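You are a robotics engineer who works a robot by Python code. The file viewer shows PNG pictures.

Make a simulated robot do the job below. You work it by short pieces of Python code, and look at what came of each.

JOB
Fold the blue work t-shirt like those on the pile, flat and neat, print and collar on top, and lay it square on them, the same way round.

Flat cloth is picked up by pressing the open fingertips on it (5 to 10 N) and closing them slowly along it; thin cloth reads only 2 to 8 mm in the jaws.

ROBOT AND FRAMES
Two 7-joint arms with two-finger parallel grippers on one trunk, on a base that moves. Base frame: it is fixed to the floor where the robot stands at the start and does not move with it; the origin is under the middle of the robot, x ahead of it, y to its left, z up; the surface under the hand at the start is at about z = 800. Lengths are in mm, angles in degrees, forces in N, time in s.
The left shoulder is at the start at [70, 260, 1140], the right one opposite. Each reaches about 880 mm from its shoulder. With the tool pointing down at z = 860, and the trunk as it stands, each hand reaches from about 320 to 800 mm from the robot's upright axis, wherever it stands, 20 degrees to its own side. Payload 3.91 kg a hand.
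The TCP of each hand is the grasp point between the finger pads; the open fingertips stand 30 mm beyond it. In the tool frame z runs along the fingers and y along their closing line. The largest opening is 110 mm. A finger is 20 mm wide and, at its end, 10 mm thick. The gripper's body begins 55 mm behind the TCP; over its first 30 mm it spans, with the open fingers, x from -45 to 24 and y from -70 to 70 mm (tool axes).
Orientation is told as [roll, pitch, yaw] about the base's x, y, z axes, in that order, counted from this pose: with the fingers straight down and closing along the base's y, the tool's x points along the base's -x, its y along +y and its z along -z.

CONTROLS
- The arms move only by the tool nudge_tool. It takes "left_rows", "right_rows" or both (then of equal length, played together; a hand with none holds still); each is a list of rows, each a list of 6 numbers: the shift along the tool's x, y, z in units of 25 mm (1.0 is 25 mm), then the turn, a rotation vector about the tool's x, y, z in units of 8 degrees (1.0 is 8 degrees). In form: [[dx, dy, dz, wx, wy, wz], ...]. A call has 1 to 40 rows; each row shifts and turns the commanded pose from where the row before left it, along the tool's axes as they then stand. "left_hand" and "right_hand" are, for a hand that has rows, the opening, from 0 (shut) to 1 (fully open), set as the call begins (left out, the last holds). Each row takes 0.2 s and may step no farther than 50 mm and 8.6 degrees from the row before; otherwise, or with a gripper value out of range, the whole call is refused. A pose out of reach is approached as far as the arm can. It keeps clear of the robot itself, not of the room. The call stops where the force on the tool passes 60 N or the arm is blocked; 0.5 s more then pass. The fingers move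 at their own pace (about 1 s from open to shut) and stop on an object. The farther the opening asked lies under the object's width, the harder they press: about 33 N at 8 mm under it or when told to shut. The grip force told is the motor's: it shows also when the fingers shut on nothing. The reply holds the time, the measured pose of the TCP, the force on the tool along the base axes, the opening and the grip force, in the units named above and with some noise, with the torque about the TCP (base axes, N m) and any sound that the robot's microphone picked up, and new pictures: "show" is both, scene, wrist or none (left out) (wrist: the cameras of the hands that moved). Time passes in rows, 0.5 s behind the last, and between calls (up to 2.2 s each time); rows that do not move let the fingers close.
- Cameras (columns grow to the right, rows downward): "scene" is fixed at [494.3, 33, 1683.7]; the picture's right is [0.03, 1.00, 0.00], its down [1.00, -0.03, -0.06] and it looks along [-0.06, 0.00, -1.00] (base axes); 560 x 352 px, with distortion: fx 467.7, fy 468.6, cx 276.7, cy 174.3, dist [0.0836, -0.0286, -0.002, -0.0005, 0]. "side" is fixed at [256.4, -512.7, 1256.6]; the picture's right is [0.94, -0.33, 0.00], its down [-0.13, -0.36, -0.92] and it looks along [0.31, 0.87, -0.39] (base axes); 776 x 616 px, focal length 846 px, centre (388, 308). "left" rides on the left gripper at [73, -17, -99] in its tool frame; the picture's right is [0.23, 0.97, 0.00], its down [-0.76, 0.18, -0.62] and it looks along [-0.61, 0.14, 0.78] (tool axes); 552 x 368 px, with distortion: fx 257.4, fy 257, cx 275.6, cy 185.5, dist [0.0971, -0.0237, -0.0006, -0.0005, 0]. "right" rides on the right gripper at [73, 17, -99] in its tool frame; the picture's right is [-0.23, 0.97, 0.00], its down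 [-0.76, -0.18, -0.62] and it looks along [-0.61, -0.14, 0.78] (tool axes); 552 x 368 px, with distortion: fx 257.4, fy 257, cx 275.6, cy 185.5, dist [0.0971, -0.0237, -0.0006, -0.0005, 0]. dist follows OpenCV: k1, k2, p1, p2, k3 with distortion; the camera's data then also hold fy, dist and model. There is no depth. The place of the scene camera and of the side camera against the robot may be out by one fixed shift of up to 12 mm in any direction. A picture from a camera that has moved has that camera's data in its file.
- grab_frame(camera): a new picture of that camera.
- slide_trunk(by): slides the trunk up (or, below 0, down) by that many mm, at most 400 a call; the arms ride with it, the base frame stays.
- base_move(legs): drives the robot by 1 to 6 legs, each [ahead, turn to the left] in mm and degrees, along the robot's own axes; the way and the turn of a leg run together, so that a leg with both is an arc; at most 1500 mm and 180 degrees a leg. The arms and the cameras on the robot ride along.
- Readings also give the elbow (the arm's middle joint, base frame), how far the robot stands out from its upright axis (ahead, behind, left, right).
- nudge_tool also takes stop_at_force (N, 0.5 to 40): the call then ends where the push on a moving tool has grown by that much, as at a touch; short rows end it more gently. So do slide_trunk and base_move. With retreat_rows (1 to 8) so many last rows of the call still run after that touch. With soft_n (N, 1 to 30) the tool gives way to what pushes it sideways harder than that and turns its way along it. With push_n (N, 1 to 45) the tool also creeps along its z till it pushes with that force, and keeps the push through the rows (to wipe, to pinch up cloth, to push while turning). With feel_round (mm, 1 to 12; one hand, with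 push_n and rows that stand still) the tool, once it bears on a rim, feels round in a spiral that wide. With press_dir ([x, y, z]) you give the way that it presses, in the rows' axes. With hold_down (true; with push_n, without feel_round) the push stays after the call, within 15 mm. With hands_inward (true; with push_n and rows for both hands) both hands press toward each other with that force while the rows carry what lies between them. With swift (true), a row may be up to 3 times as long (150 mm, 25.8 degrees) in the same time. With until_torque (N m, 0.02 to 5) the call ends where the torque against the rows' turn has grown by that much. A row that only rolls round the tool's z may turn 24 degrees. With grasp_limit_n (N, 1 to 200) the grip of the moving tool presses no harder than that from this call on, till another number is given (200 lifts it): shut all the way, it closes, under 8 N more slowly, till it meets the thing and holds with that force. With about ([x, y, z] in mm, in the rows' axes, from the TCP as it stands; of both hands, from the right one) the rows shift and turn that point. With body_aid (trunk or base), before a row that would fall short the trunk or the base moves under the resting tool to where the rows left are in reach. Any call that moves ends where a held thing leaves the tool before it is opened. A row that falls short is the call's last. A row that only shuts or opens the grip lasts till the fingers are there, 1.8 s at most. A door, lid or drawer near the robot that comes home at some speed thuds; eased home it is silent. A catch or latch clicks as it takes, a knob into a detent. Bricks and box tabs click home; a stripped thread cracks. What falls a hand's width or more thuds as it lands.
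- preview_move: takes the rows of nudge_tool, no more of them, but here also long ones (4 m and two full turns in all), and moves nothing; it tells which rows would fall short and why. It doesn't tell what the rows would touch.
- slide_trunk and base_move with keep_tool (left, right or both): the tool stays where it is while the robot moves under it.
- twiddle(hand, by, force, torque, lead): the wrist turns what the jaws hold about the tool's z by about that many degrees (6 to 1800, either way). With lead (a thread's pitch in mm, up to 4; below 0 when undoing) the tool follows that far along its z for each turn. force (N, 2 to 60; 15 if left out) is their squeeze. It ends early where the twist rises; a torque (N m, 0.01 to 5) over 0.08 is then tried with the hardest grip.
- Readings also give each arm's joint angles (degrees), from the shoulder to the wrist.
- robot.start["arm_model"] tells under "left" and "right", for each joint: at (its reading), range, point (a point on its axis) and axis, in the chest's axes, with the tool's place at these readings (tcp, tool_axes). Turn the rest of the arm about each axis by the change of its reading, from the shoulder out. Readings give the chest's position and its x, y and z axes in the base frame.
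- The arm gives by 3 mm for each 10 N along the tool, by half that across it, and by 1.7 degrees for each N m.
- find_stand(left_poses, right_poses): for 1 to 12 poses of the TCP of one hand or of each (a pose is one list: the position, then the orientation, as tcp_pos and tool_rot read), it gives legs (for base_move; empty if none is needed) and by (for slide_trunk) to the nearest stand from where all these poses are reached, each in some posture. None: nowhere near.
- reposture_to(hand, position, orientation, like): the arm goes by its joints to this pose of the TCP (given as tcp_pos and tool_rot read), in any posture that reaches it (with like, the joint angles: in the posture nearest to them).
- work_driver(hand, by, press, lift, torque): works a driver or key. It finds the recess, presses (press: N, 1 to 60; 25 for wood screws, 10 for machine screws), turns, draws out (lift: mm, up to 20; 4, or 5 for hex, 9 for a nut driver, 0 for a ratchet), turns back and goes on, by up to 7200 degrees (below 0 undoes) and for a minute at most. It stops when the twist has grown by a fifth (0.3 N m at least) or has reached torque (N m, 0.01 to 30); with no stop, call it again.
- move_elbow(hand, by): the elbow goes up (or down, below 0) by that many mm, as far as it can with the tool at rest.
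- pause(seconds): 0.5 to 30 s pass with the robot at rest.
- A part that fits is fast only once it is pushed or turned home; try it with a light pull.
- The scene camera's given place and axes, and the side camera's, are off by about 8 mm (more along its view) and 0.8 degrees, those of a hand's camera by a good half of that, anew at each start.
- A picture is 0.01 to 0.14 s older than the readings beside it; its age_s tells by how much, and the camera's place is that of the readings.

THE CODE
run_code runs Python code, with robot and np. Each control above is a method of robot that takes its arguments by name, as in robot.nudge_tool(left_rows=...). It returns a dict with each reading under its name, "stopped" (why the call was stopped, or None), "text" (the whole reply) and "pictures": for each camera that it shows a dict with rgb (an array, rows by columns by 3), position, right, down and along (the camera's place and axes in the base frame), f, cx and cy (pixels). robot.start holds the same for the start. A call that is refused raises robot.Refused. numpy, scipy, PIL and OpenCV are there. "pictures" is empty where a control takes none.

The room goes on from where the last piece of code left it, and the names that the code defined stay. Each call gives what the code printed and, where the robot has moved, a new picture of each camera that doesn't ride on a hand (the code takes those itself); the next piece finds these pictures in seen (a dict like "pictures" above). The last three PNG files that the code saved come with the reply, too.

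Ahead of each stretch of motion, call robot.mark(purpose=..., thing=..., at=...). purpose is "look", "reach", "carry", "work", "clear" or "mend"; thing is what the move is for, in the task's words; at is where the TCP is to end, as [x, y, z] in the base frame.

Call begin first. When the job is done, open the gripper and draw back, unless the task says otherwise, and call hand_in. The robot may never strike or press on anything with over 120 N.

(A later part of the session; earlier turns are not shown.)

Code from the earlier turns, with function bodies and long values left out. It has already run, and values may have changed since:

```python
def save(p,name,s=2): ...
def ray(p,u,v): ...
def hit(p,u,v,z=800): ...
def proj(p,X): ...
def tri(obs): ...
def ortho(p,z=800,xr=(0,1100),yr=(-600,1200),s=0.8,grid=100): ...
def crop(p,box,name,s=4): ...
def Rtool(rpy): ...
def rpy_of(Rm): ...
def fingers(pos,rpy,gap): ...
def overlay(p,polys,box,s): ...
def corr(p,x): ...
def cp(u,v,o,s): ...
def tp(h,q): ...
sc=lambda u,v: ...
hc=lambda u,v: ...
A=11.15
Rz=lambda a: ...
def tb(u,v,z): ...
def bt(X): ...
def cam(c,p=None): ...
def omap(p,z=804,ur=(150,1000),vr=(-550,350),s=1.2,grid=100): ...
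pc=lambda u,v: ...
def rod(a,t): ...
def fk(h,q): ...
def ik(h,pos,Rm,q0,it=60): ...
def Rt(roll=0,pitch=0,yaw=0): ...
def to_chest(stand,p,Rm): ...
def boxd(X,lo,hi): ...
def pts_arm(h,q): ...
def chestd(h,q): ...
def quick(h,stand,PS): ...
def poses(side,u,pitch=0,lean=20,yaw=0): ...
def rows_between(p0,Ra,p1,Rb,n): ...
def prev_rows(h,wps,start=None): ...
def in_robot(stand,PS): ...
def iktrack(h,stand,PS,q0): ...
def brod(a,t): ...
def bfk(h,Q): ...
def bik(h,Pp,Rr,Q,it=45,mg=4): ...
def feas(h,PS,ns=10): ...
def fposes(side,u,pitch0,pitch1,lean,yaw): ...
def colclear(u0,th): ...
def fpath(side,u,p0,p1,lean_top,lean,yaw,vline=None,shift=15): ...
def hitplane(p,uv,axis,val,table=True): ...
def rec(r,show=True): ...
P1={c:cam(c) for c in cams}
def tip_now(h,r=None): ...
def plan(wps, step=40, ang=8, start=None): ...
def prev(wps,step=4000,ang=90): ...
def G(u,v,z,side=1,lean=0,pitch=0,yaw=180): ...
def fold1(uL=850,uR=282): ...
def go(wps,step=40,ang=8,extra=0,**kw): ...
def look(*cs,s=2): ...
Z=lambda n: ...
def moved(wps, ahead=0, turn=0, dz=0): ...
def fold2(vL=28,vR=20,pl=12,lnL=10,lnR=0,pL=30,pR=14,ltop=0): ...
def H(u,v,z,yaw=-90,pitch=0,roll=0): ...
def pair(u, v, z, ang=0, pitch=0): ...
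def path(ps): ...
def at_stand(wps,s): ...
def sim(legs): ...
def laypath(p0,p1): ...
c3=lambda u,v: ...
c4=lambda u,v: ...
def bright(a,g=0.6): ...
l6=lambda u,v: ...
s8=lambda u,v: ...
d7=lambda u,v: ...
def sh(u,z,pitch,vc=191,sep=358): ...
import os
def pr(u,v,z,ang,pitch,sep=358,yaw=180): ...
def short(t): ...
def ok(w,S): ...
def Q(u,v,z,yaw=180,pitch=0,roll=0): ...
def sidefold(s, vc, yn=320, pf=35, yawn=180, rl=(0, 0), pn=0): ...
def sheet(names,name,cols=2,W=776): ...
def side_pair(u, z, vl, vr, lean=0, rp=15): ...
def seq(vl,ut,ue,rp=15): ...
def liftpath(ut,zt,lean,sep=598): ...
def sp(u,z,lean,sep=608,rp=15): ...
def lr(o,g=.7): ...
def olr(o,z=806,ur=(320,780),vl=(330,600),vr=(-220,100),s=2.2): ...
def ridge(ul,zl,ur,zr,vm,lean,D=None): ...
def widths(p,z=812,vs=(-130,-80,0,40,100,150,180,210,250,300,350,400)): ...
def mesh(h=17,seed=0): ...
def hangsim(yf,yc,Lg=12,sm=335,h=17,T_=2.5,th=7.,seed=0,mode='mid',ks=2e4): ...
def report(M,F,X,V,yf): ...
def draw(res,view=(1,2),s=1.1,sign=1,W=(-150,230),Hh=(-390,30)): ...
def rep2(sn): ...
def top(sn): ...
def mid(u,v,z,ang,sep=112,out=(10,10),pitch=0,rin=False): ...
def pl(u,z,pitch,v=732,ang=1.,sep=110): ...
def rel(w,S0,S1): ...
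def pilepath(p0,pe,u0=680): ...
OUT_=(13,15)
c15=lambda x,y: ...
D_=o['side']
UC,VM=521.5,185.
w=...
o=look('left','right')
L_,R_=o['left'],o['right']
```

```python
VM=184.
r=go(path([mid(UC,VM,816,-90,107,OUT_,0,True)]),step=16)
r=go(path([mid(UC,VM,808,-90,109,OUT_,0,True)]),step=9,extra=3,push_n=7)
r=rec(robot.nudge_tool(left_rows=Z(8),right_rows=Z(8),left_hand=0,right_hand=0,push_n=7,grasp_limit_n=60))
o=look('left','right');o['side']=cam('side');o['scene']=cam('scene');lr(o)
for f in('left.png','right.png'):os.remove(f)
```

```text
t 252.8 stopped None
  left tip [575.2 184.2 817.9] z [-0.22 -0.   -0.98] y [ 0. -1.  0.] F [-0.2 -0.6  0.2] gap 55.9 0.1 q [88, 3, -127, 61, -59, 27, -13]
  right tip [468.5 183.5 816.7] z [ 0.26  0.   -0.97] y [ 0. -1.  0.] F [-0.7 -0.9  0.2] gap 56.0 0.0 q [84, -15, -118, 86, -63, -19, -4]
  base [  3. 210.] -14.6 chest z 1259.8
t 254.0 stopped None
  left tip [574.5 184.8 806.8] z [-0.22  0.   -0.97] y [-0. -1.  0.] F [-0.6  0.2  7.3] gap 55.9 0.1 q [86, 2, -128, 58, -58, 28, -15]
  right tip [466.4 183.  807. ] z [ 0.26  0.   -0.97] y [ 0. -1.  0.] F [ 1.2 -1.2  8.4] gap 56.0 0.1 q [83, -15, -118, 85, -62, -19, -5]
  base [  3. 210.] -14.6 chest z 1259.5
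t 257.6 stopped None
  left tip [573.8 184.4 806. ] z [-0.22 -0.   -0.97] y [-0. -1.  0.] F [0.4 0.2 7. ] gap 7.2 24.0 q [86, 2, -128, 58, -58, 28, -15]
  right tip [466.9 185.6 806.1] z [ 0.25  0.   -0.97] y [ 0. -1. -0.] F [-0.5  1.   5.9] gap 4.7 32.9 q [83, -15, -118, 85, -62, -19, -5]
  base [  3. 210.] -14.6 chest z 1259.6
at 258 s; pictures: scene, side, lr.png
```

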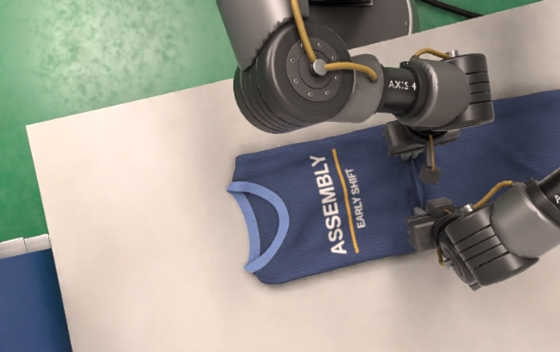

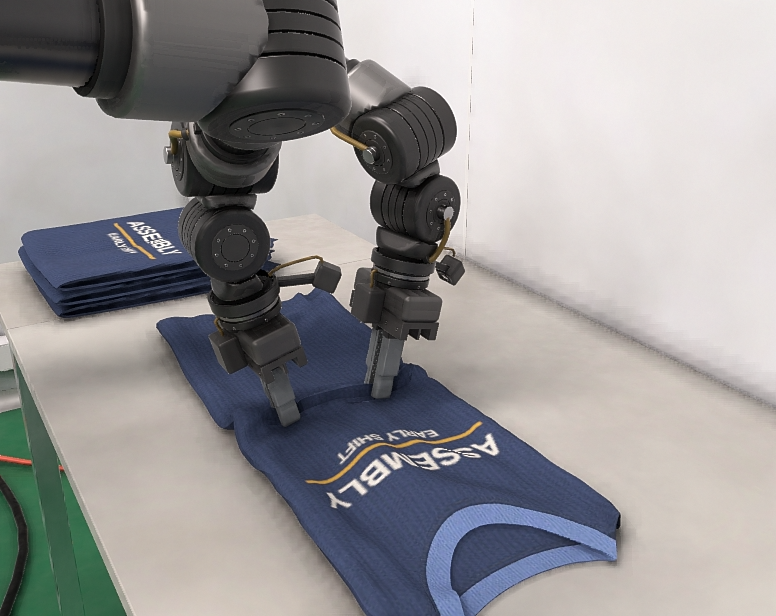

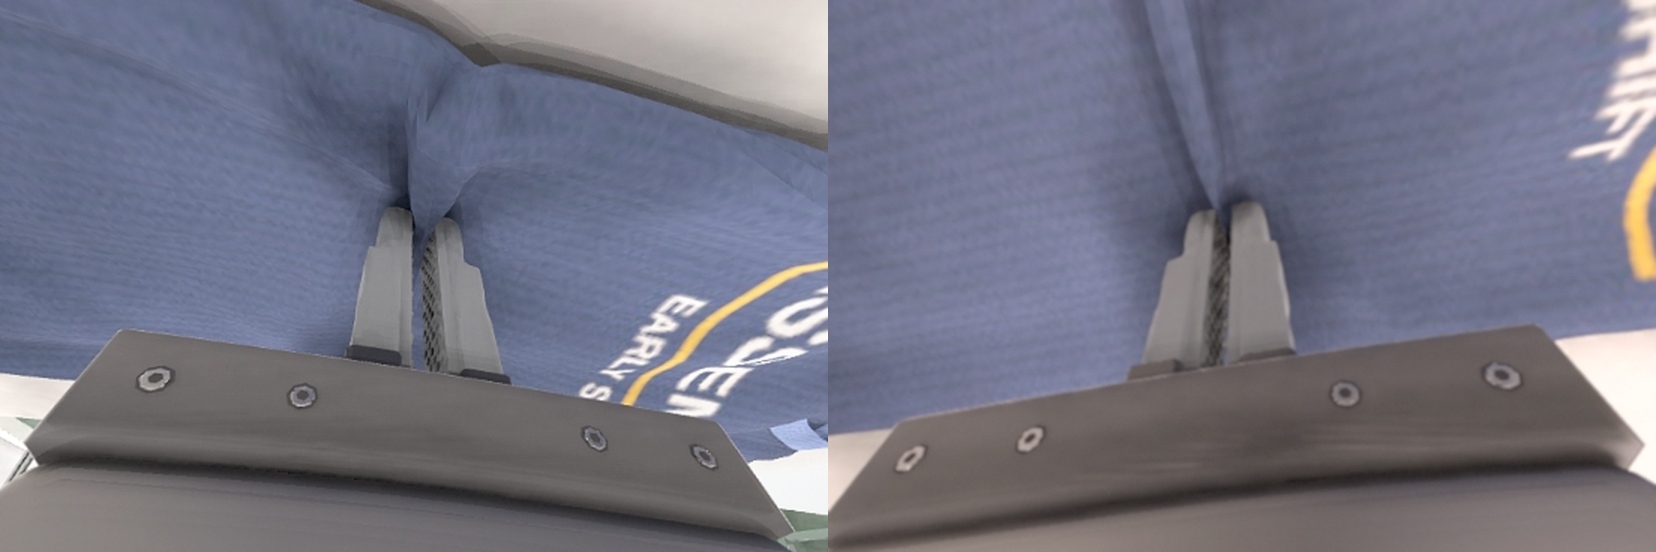

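```python
robot.mark(purpose='work',thing='blue work t-shirt (lift by the half-fold line)',at=[float(x) for x in tb(UC+60,180,1270)])
r=go(path([mid(UC-1,VM,812,-90,109,OUT_,0,True),mid(UC-1,VM,850,-90,111,OUT_,0,True),mid(UC-1,180,1020,-90,112,OUT_,0,True)]),step=[6,18,26],grasp_limit_n=200)
o=look('left','right');o['side']=cam('side');o['scene']=cam('scene');lr(o)
for f in('left.png','right.png'):os.remove(f)
crop(bright(o['side']['rgb'],.5),(150,130,560,560),'sc.png',2.6)
```

```text
t 260.5 stopped None
  left tip [ 577.7  178.8 1019.1] z [-0.22 -0.   -0.97] y [-0. -1.  0.] F [-1.1 -0.2 -0.3] gap 7.2 23.8 q [108, 6, -120, 71, -73, 39, -12]
  right tip [ 465.6  180.3 1015.6] z [ 0.26 -0.01 -0.97] y [ 0.   -1.    0.01] F [ 0.1  0.1 -0.5] gap 4.7 33.3 q [111, -12, -106, 101, -69, 2, 8]
  base [  3. 210.] -14.6 chest z 1260.6
at 261 s; pictures: scene, side, lr.png, sc.png
```

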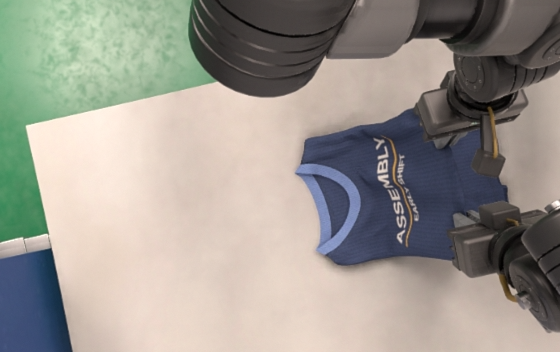

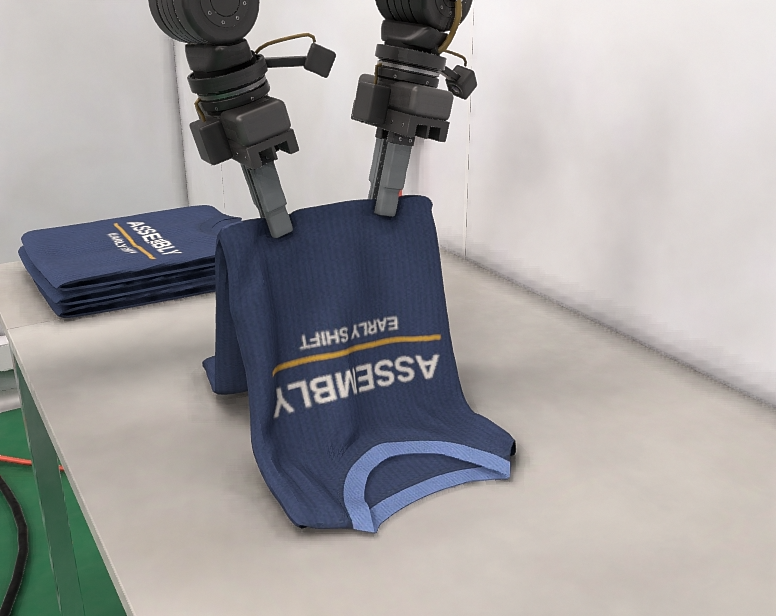

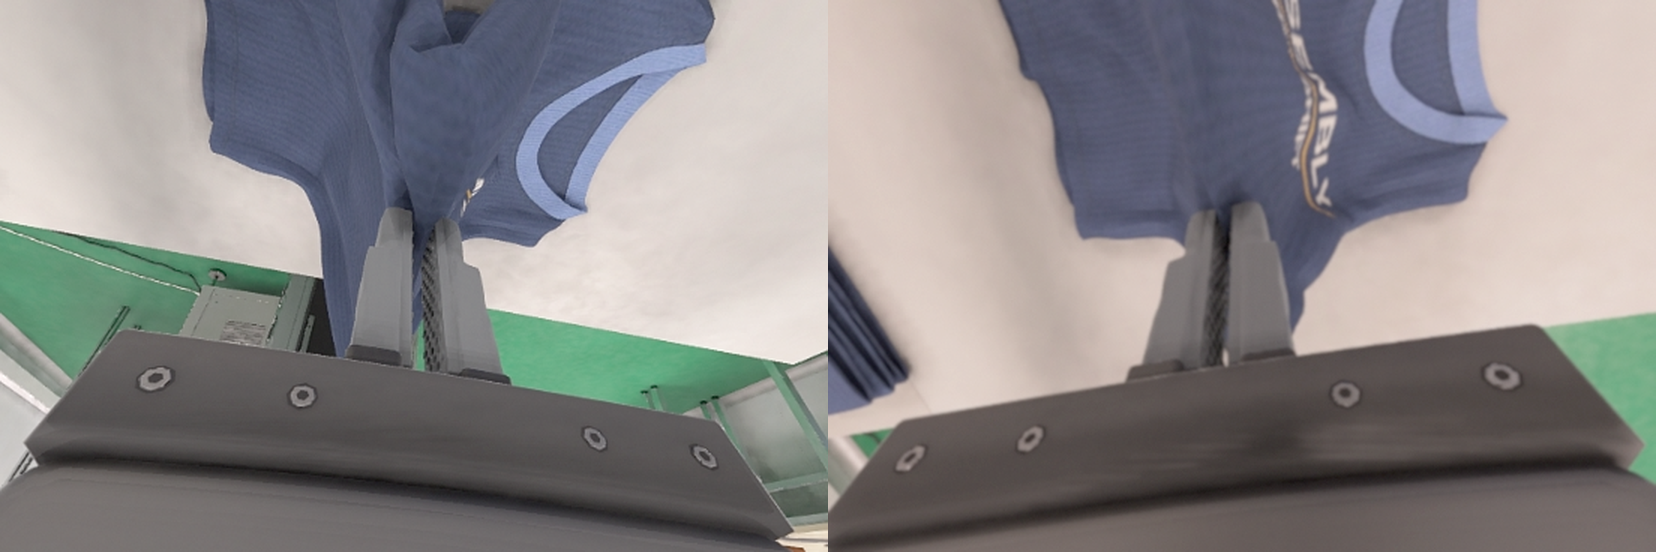

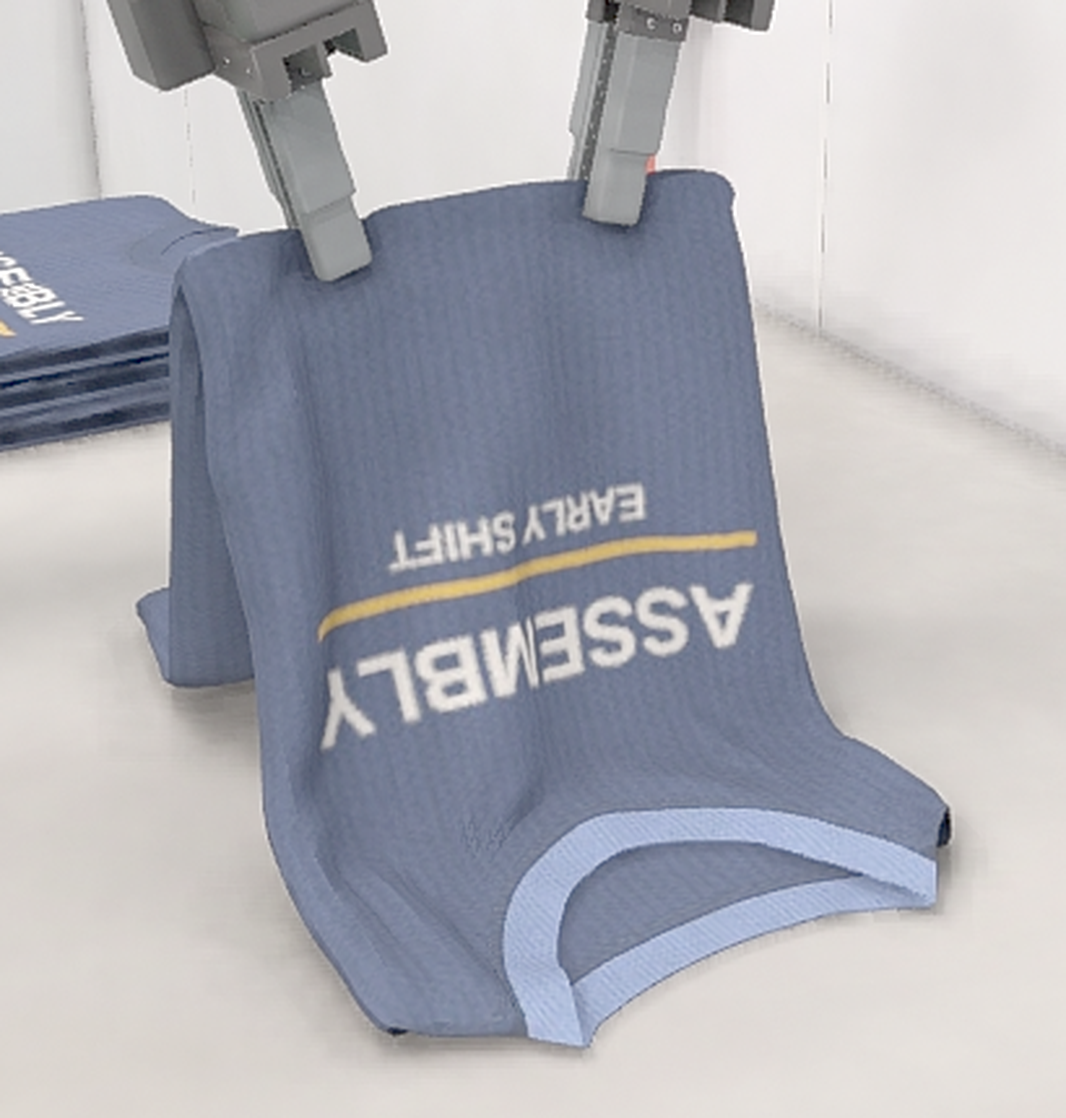

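```python
r=go(path([mid(UC-1,176,1090,-90,112,OUT_,0,True),mid(UC-1,174,1180,-90,112,OUT_,0,True)]),step=[20,14])
o=look('left','right');o['side']=cam('side');o['scene']=cam('scene');lr(o)
for f in('left.png','right.png'):os.remove(f)
crop(bright(o['side']['rgb'],.5),(150,0,560,480),'sc.png',2.3)
```

```text
t 264.7 stopped None
  left tip [ 575.3  175.7 1178.8] z [-0.23  0.   -0.97] y [ 0. -1. -0.] F [-1.6  0.4 -0.2] gap 7.1 23.5 q [128, -2, -134, 64, -73, 65, -19]
  right tip [ 461.5  173.4 1181.5] z [ 0.26 -0.   -0.97] y [-0. -1.  0.] F [ 0.4 -0.2 -1.4] gap 4.7 32.5 q [133, -7, -100, 98, -68, 24, 5]
  base [  3. 210.] -14.6 chest z 1260.6
at 265 s; pictures: scene, side, lr.png, sc.png
```

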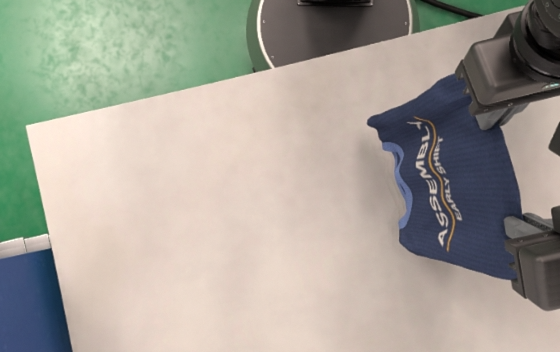

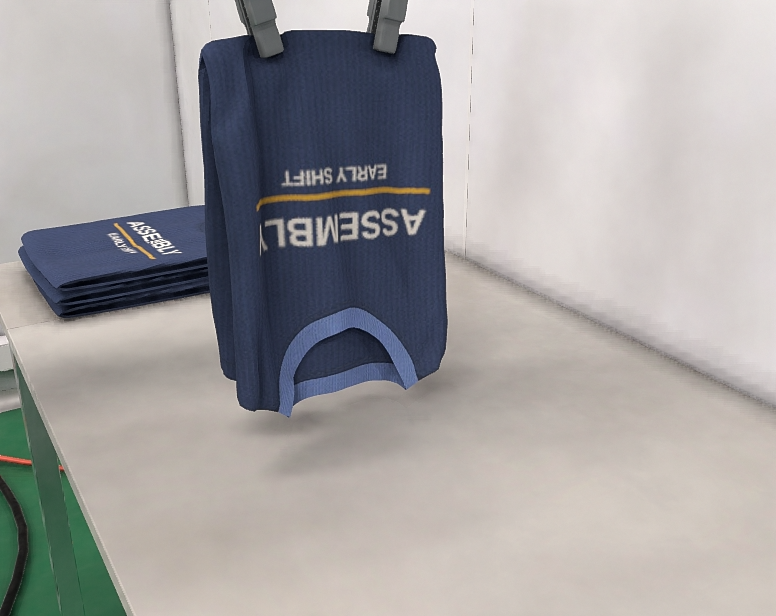

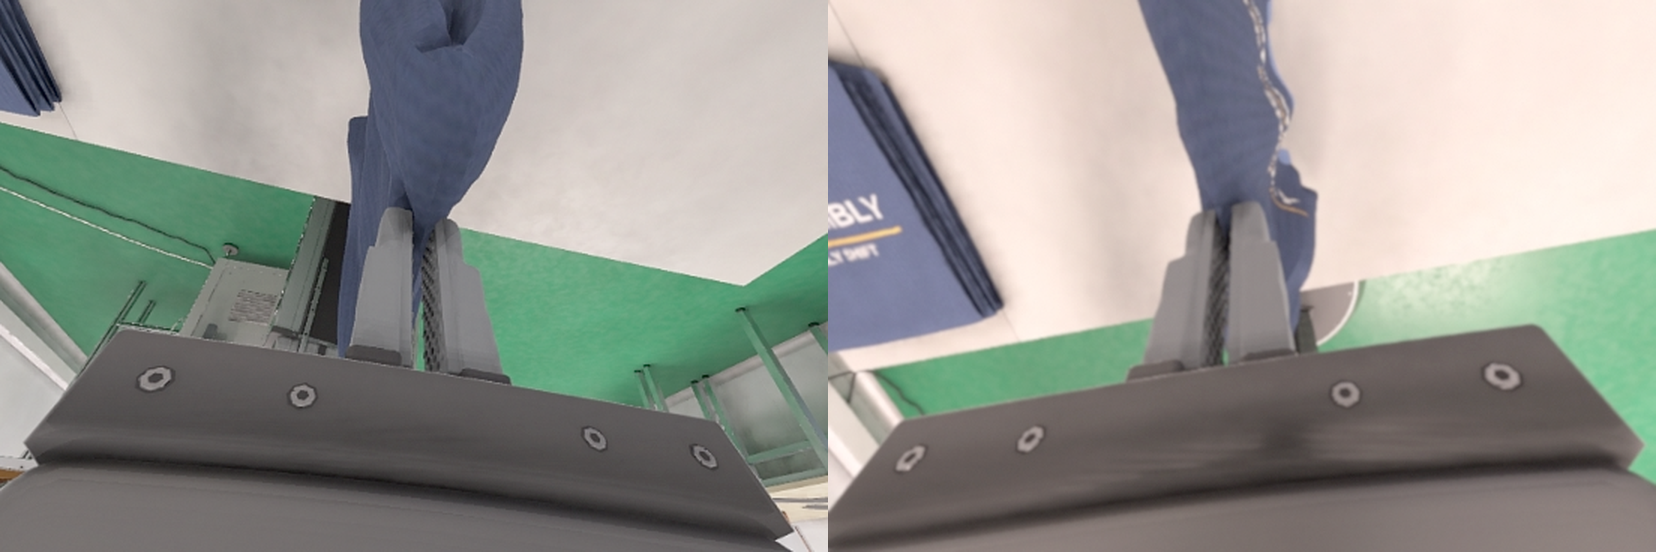

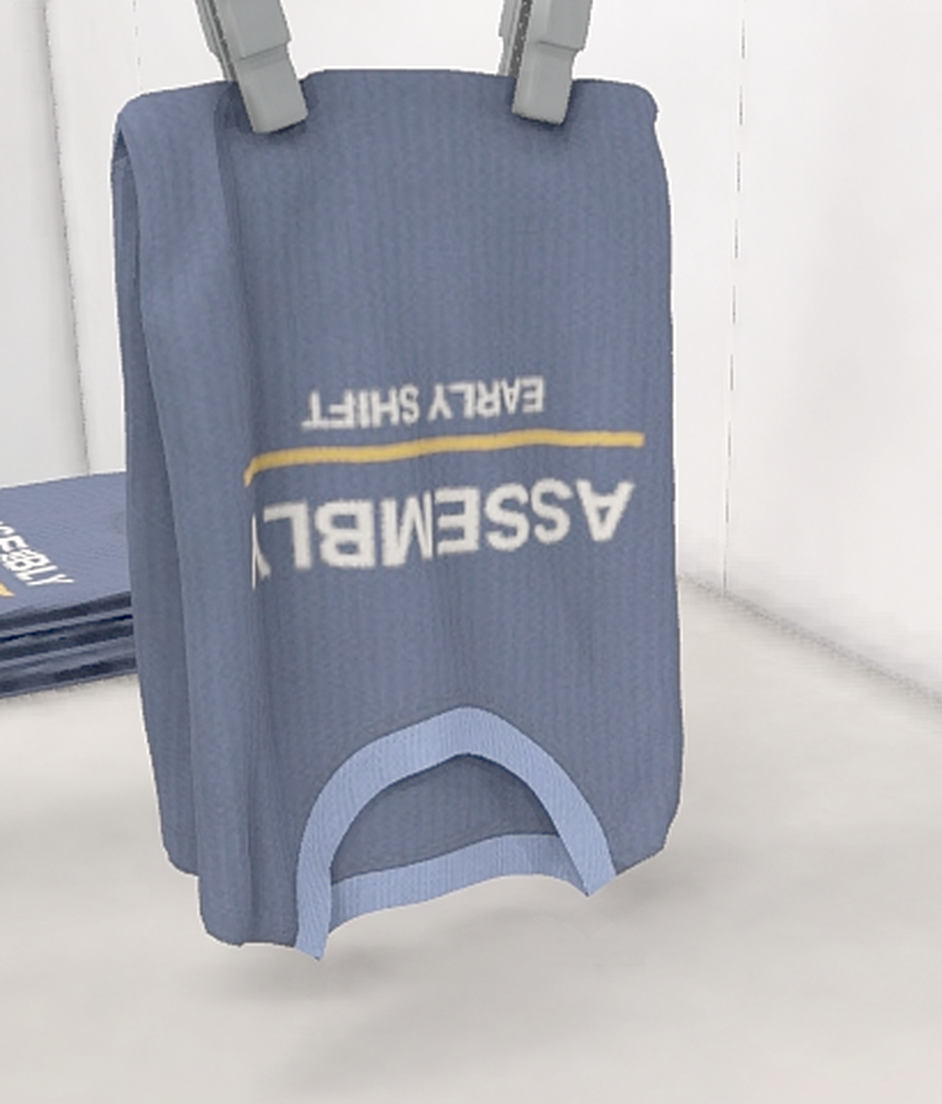

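```python
for uv,uv2 in(((287,417),None),((405,390),None)):
    print([hitplane(o['side'],uv,1,vv).tolist() for vv in(140,155,170)])
robot.mark(purpose='carry',thing='blue work t-shirt (to the pile)',at=[float(x) for x in tb(305,790,907)])
r=rec(robot.slide_trunk(by=70))
x,y,th=r['robot x, y, heading'];p0=bt([x,y,0])[:2];th-=A;ch=np.array([69,309])-p0;ca=np.degrees(np.arctan2(ch[1],ch[0]));dl=ca-45
legs=[[0,float(ca+dl-th)],[float(np.linalg.norm(ch)*np.radians(dl)/np.sin(np.radians(dl))),float(-2*dl)]];print(legs,sim(legs)[-1])
r=rec(robot.base_move(legs=legs))
o=look('left','right');o['side']=cam('side');lr(o)
for f in('left.png','right.png'):os.remove(f)
crop(bright(o['side']['rgb'],.55),(0,0,360,340),'sc.png',3)
```

```text
[[448.0, 140.0, 837.0], [455.0, 155.0, 828.0], [461.0, 170.0, 819.0]]
[[587.0, 140.0, 829.0], [596.0, 155.0, 820.0], [606.0, 170.0, 810.0]]
t 266.8 stopped None
  left tip [ 575.8  174.9 1248.2] z [-0.23  0.   -0.97] y [ 0. -1. -0.] F [-0.7  0.7 -1. ] gap 7.1 23.3 q [128, -2, -135, 65, -71, 66, -18]
  right tip [ 462.7  173.4 1252.9] z [ 0.26 -0.   -0.97] y [-0. -1.  0.] F [ 1.   0.7 -0.4] gap 4.7 32.7 q [133, -7, -100, 98, -68, 24, 5]
  base [  3. 210.] -14.6 chest z 1329.4
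[[0, 81.99749751790264], [119.40408092062334, -22.447497517902647]] [ 69.00016874 309.00025229  45.        ]
t 272.4 stopped None
  left tip [ 398.   789.2 1247.9] z [-0.12 -0.19 -0.97] y [ 0.86 -0.51 -0.  ] F [-0.7 -1.3 -1.5] gap 6.6 21.8 q [128, -2, -134, 65, -71, 65, -17]
  right tip [ 340.4  690.9 1250.5] z [ 0.13  0.23 -0.97] y [ 0.86 -0.51 -0.01] F [ 1.3  1.  -1.3] gap 4.8 32.7 q [132, -7, -100, 99, -68, 24, 5]
  base [ 73. 318.] 45.0 chest z 1331.7
at 274 s; pictures: scene, side, lr.png, sc.png
```

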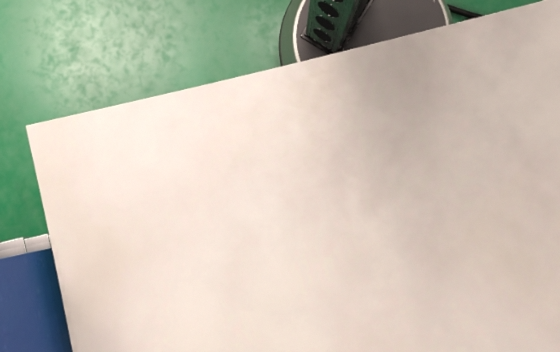

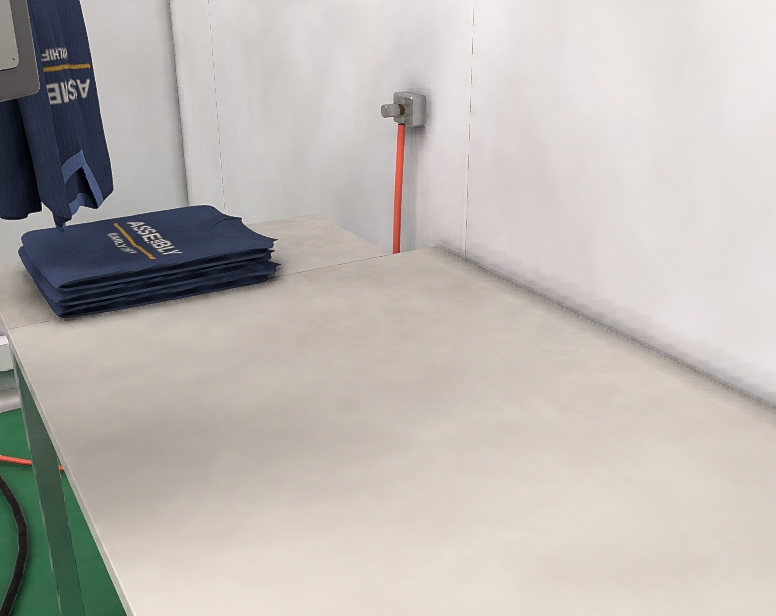

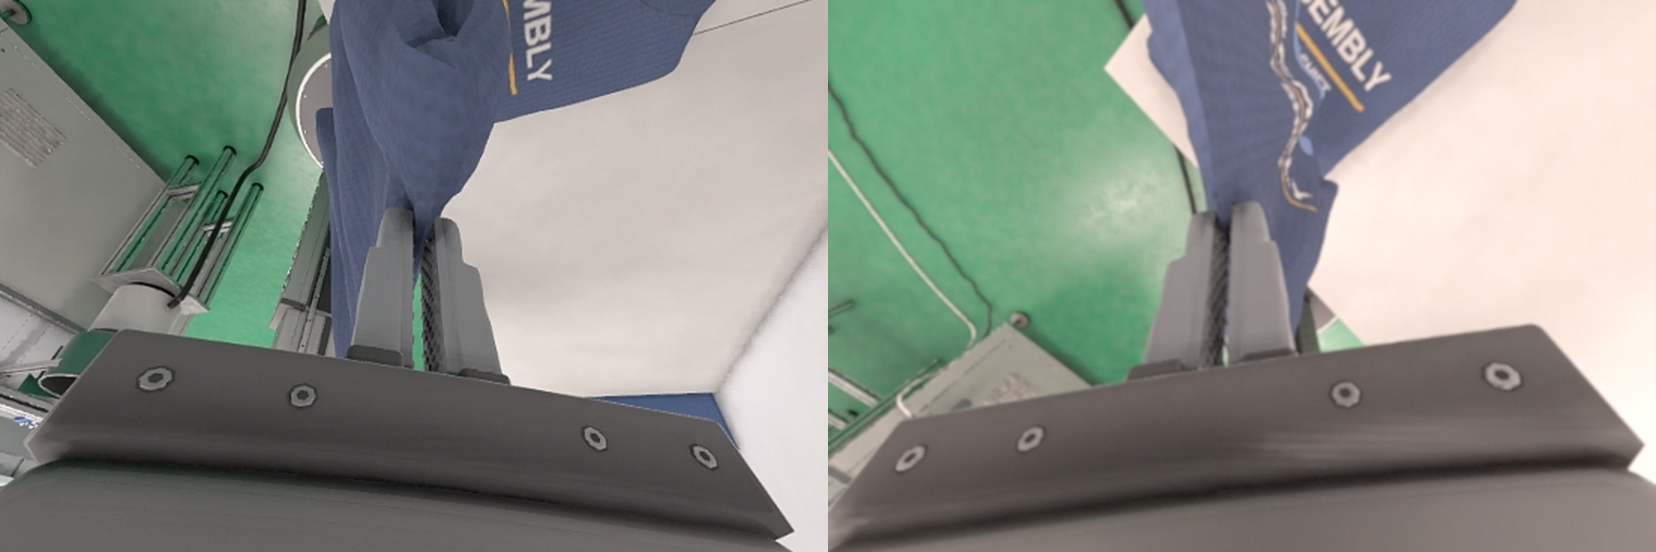

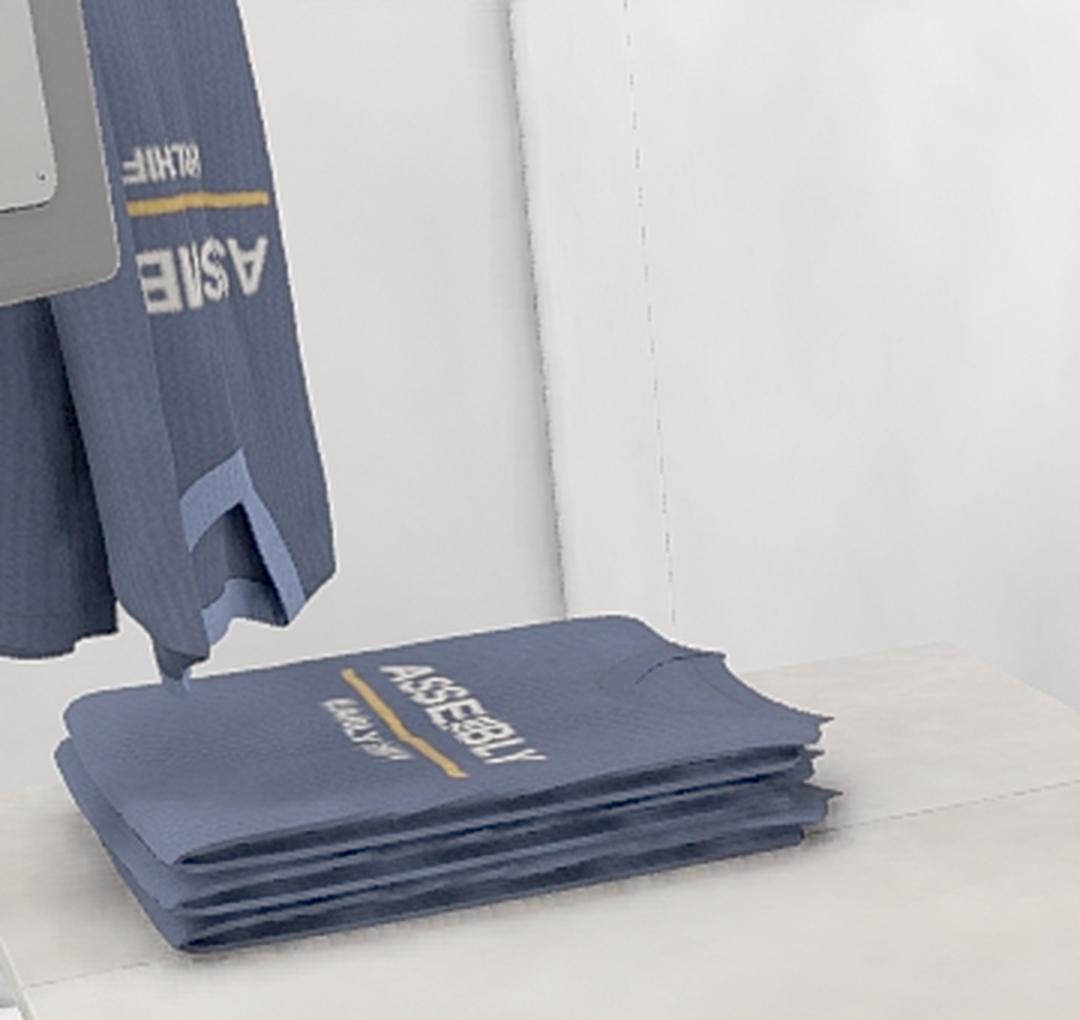

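```python
L_,R_=o['left'],o['right']
for z in(855,862):print(z,[hitplane(L_,c15(*uv),2,z).tolist() for uv in[(513,93),(500,121),(675,72)]],[hitplane(R_,c15(x-828,y),2,z).tolist() for x,y in[(1362,109),(1400,122),(1505,12)]])
print(bt(tri([(L_,*c15(513,93)),(R_,*c15(1362-828,109)),(o['side'],155,258)])[0]).round())
def pl(u,z,pitch,v=731,ang=1.,sep=112): return mid(u,v,z,ang,sep,OUT_,pitch,True)
w0=path([pl(520,1250,22,735,-12),pl(655,1248,42)])
w1=path([pl(652,1200,42),pl(632,1150,42),pl(535,1060,38),pl(428,953,32),pl(372,903,28),pl(345,888,26),pl(324,880,25)])
t=prev({h:w0[h]+w1[h] for h in w0},35,8)[0];print(short(t))
if t.startswith('every'):
    r=go(w0,step=[24,18],ang=5)
    o=look('left','right');o['side']=cam('side');lr(o)
    for f in('left.png','right.png'):os.remove(f)
    crop(bright(o['side']['rgb'],.55),(0,0,420,340),'sc.png',3)
```

```text
855 [[454.0, 629.0, 855.0], [435.0, 597.0, 855.0], [633.0, 597.0, 855.0]] [[458.0, 628.0, 855.0], [482.0, 585.0, 855.0], [618.0, 600.0, 855.0]]
862 [[454.0, 632.0, 862.0], [435.0, 601.0, 862.0], [630.0, 601.0, 862.0]] [[457.0, 629.0, 862.0], [481.0, 586.0, 862.0], [615.0, 601.0, 862.0]]
[459. 629. 858.]
every row is in reach
t 279.2 stopped None
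  left tip [ 652.1  785.2 1245.6] z [ 0.65 -0.22 -0.72] y [0.74 0.01 0.67] F [-0.3 -0.8 -0.1] gap 6.2 19.4 q [106, -2, -101, 42, -48, 28, 12]
  right tip [ 655.1  675.3 1248.6] z [ 0.64  0.27 -0.72] y [0.74 0.01 0.67] F [ 0.4  0.2 -1.1] gap 4.6 32.5 q [131, 4, -130, 96, -66, -4, -56]
  base [ 73. 317.] 45.0 chest z 1330.6
at 280 s; pictures: scene, side, lr.png, sc.png
```

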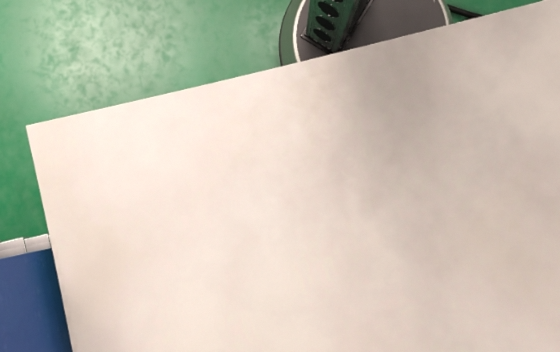

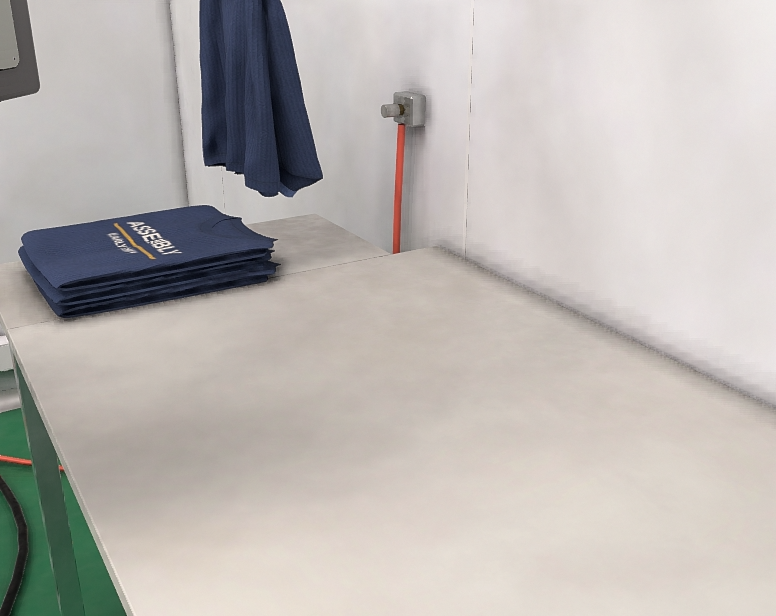

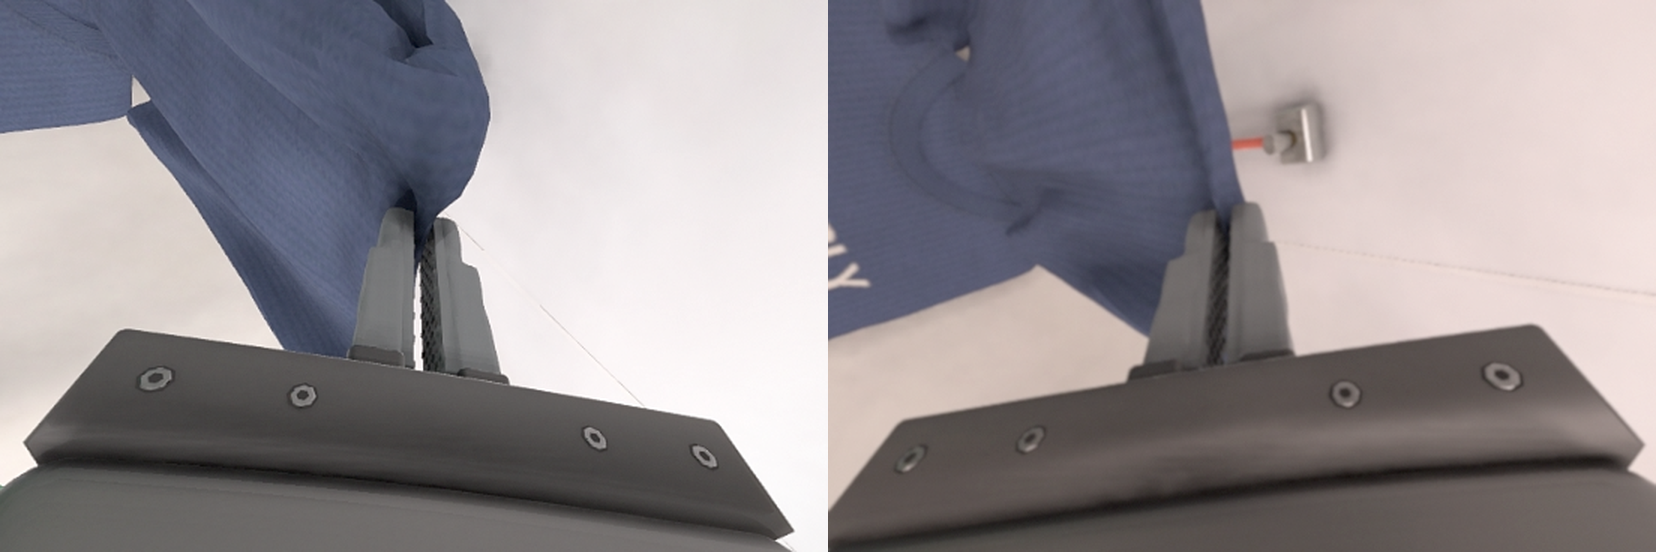

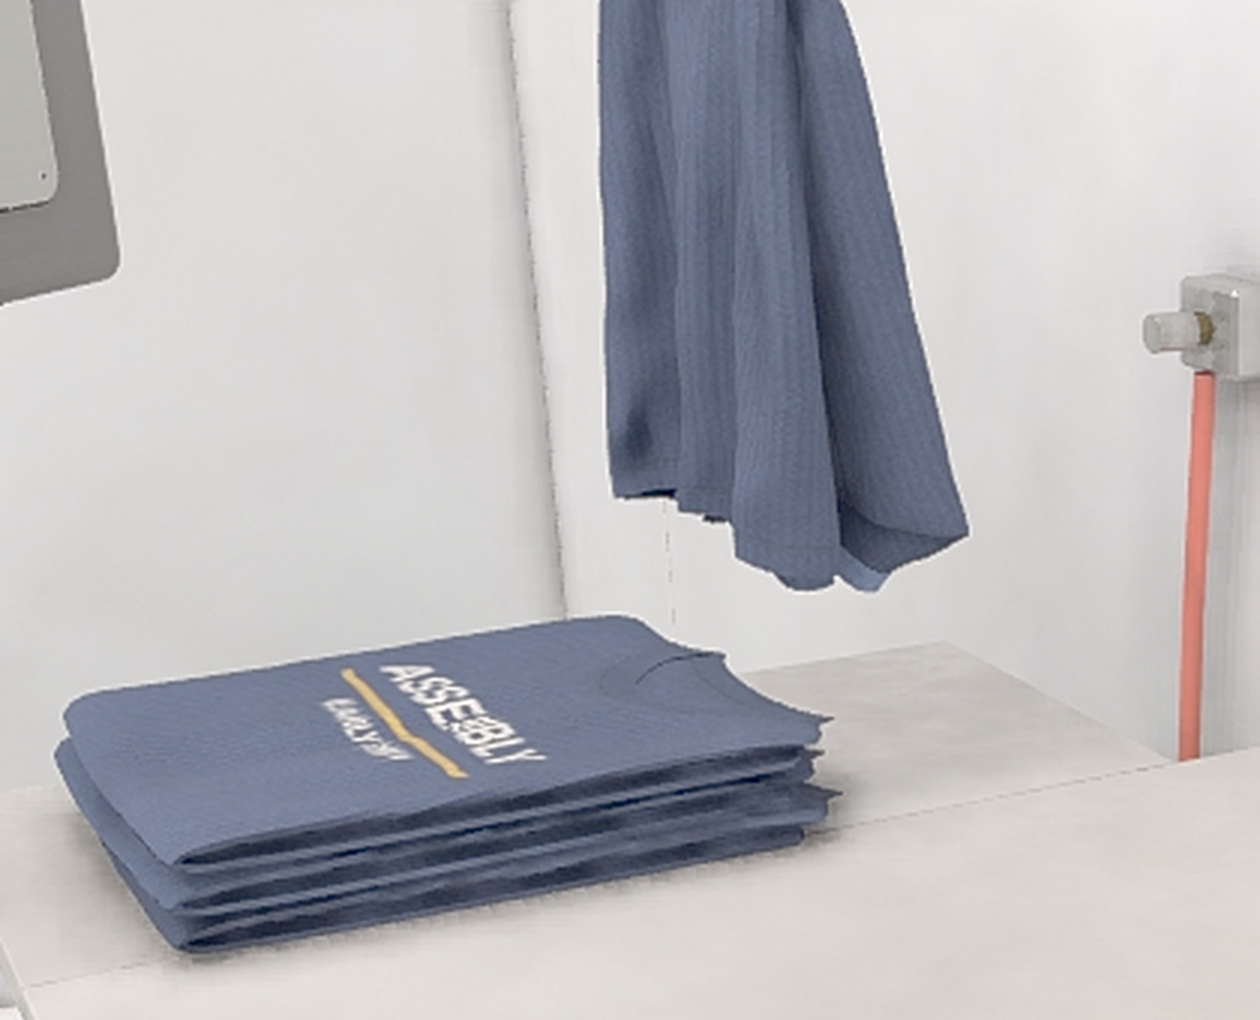

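```python
print([hitplane(o['side'],uv,1,v).tolist() for uv,v in[((205,165),835),((247,186),690),((272,196),620),((291,196),655),((322,178),630)]])
w1=path([pl(652,1203,42),pl(632,1155,42),pl(535,1063,38),pl(430,955,32),pl(375,906,28),pl(352,892,26)])
r=go(w1,step=[16,18,22,22,18,12])
o=look('left','right');o['side']=cam('side');lr(o)
for f in('left.png','right.png'):os.remove(f)
crop(bright(o['side']['rgb'],.55),(0,60,360,340),'sc.png',3.6)
```

```text
[[621.0, 835.0, 936.0], [637.0, 690.0, 929.0], [649.0, 620.0, 927.0], [696.0, 655.0, 912.0], [740.0, 630.0, 941.0]]
t 286.5 stopped None
  left tip [350.9 786.  891.5] z [ 0.43 -0.22 -0.88] y [0.9  0.02 0.44] F [ 1.3 -0.6 -0.1] gap 6.2 19.9 q [78, 36, -108, 98, -37, -6, 9]
  right tip [354.6 672.1 891. ] z [ 0.42  0.27 -0.87] y [0.9  0.02 0.44] F [0.6 0.7 0.4] gap 4.6 33.2 q [84, -24, -125, 90, -78, -28, -20]
  base [ 73. 317.] 45.0 chest z 1332.5
at 287 s; pictures: scene, side, lr.png, sc.png
```

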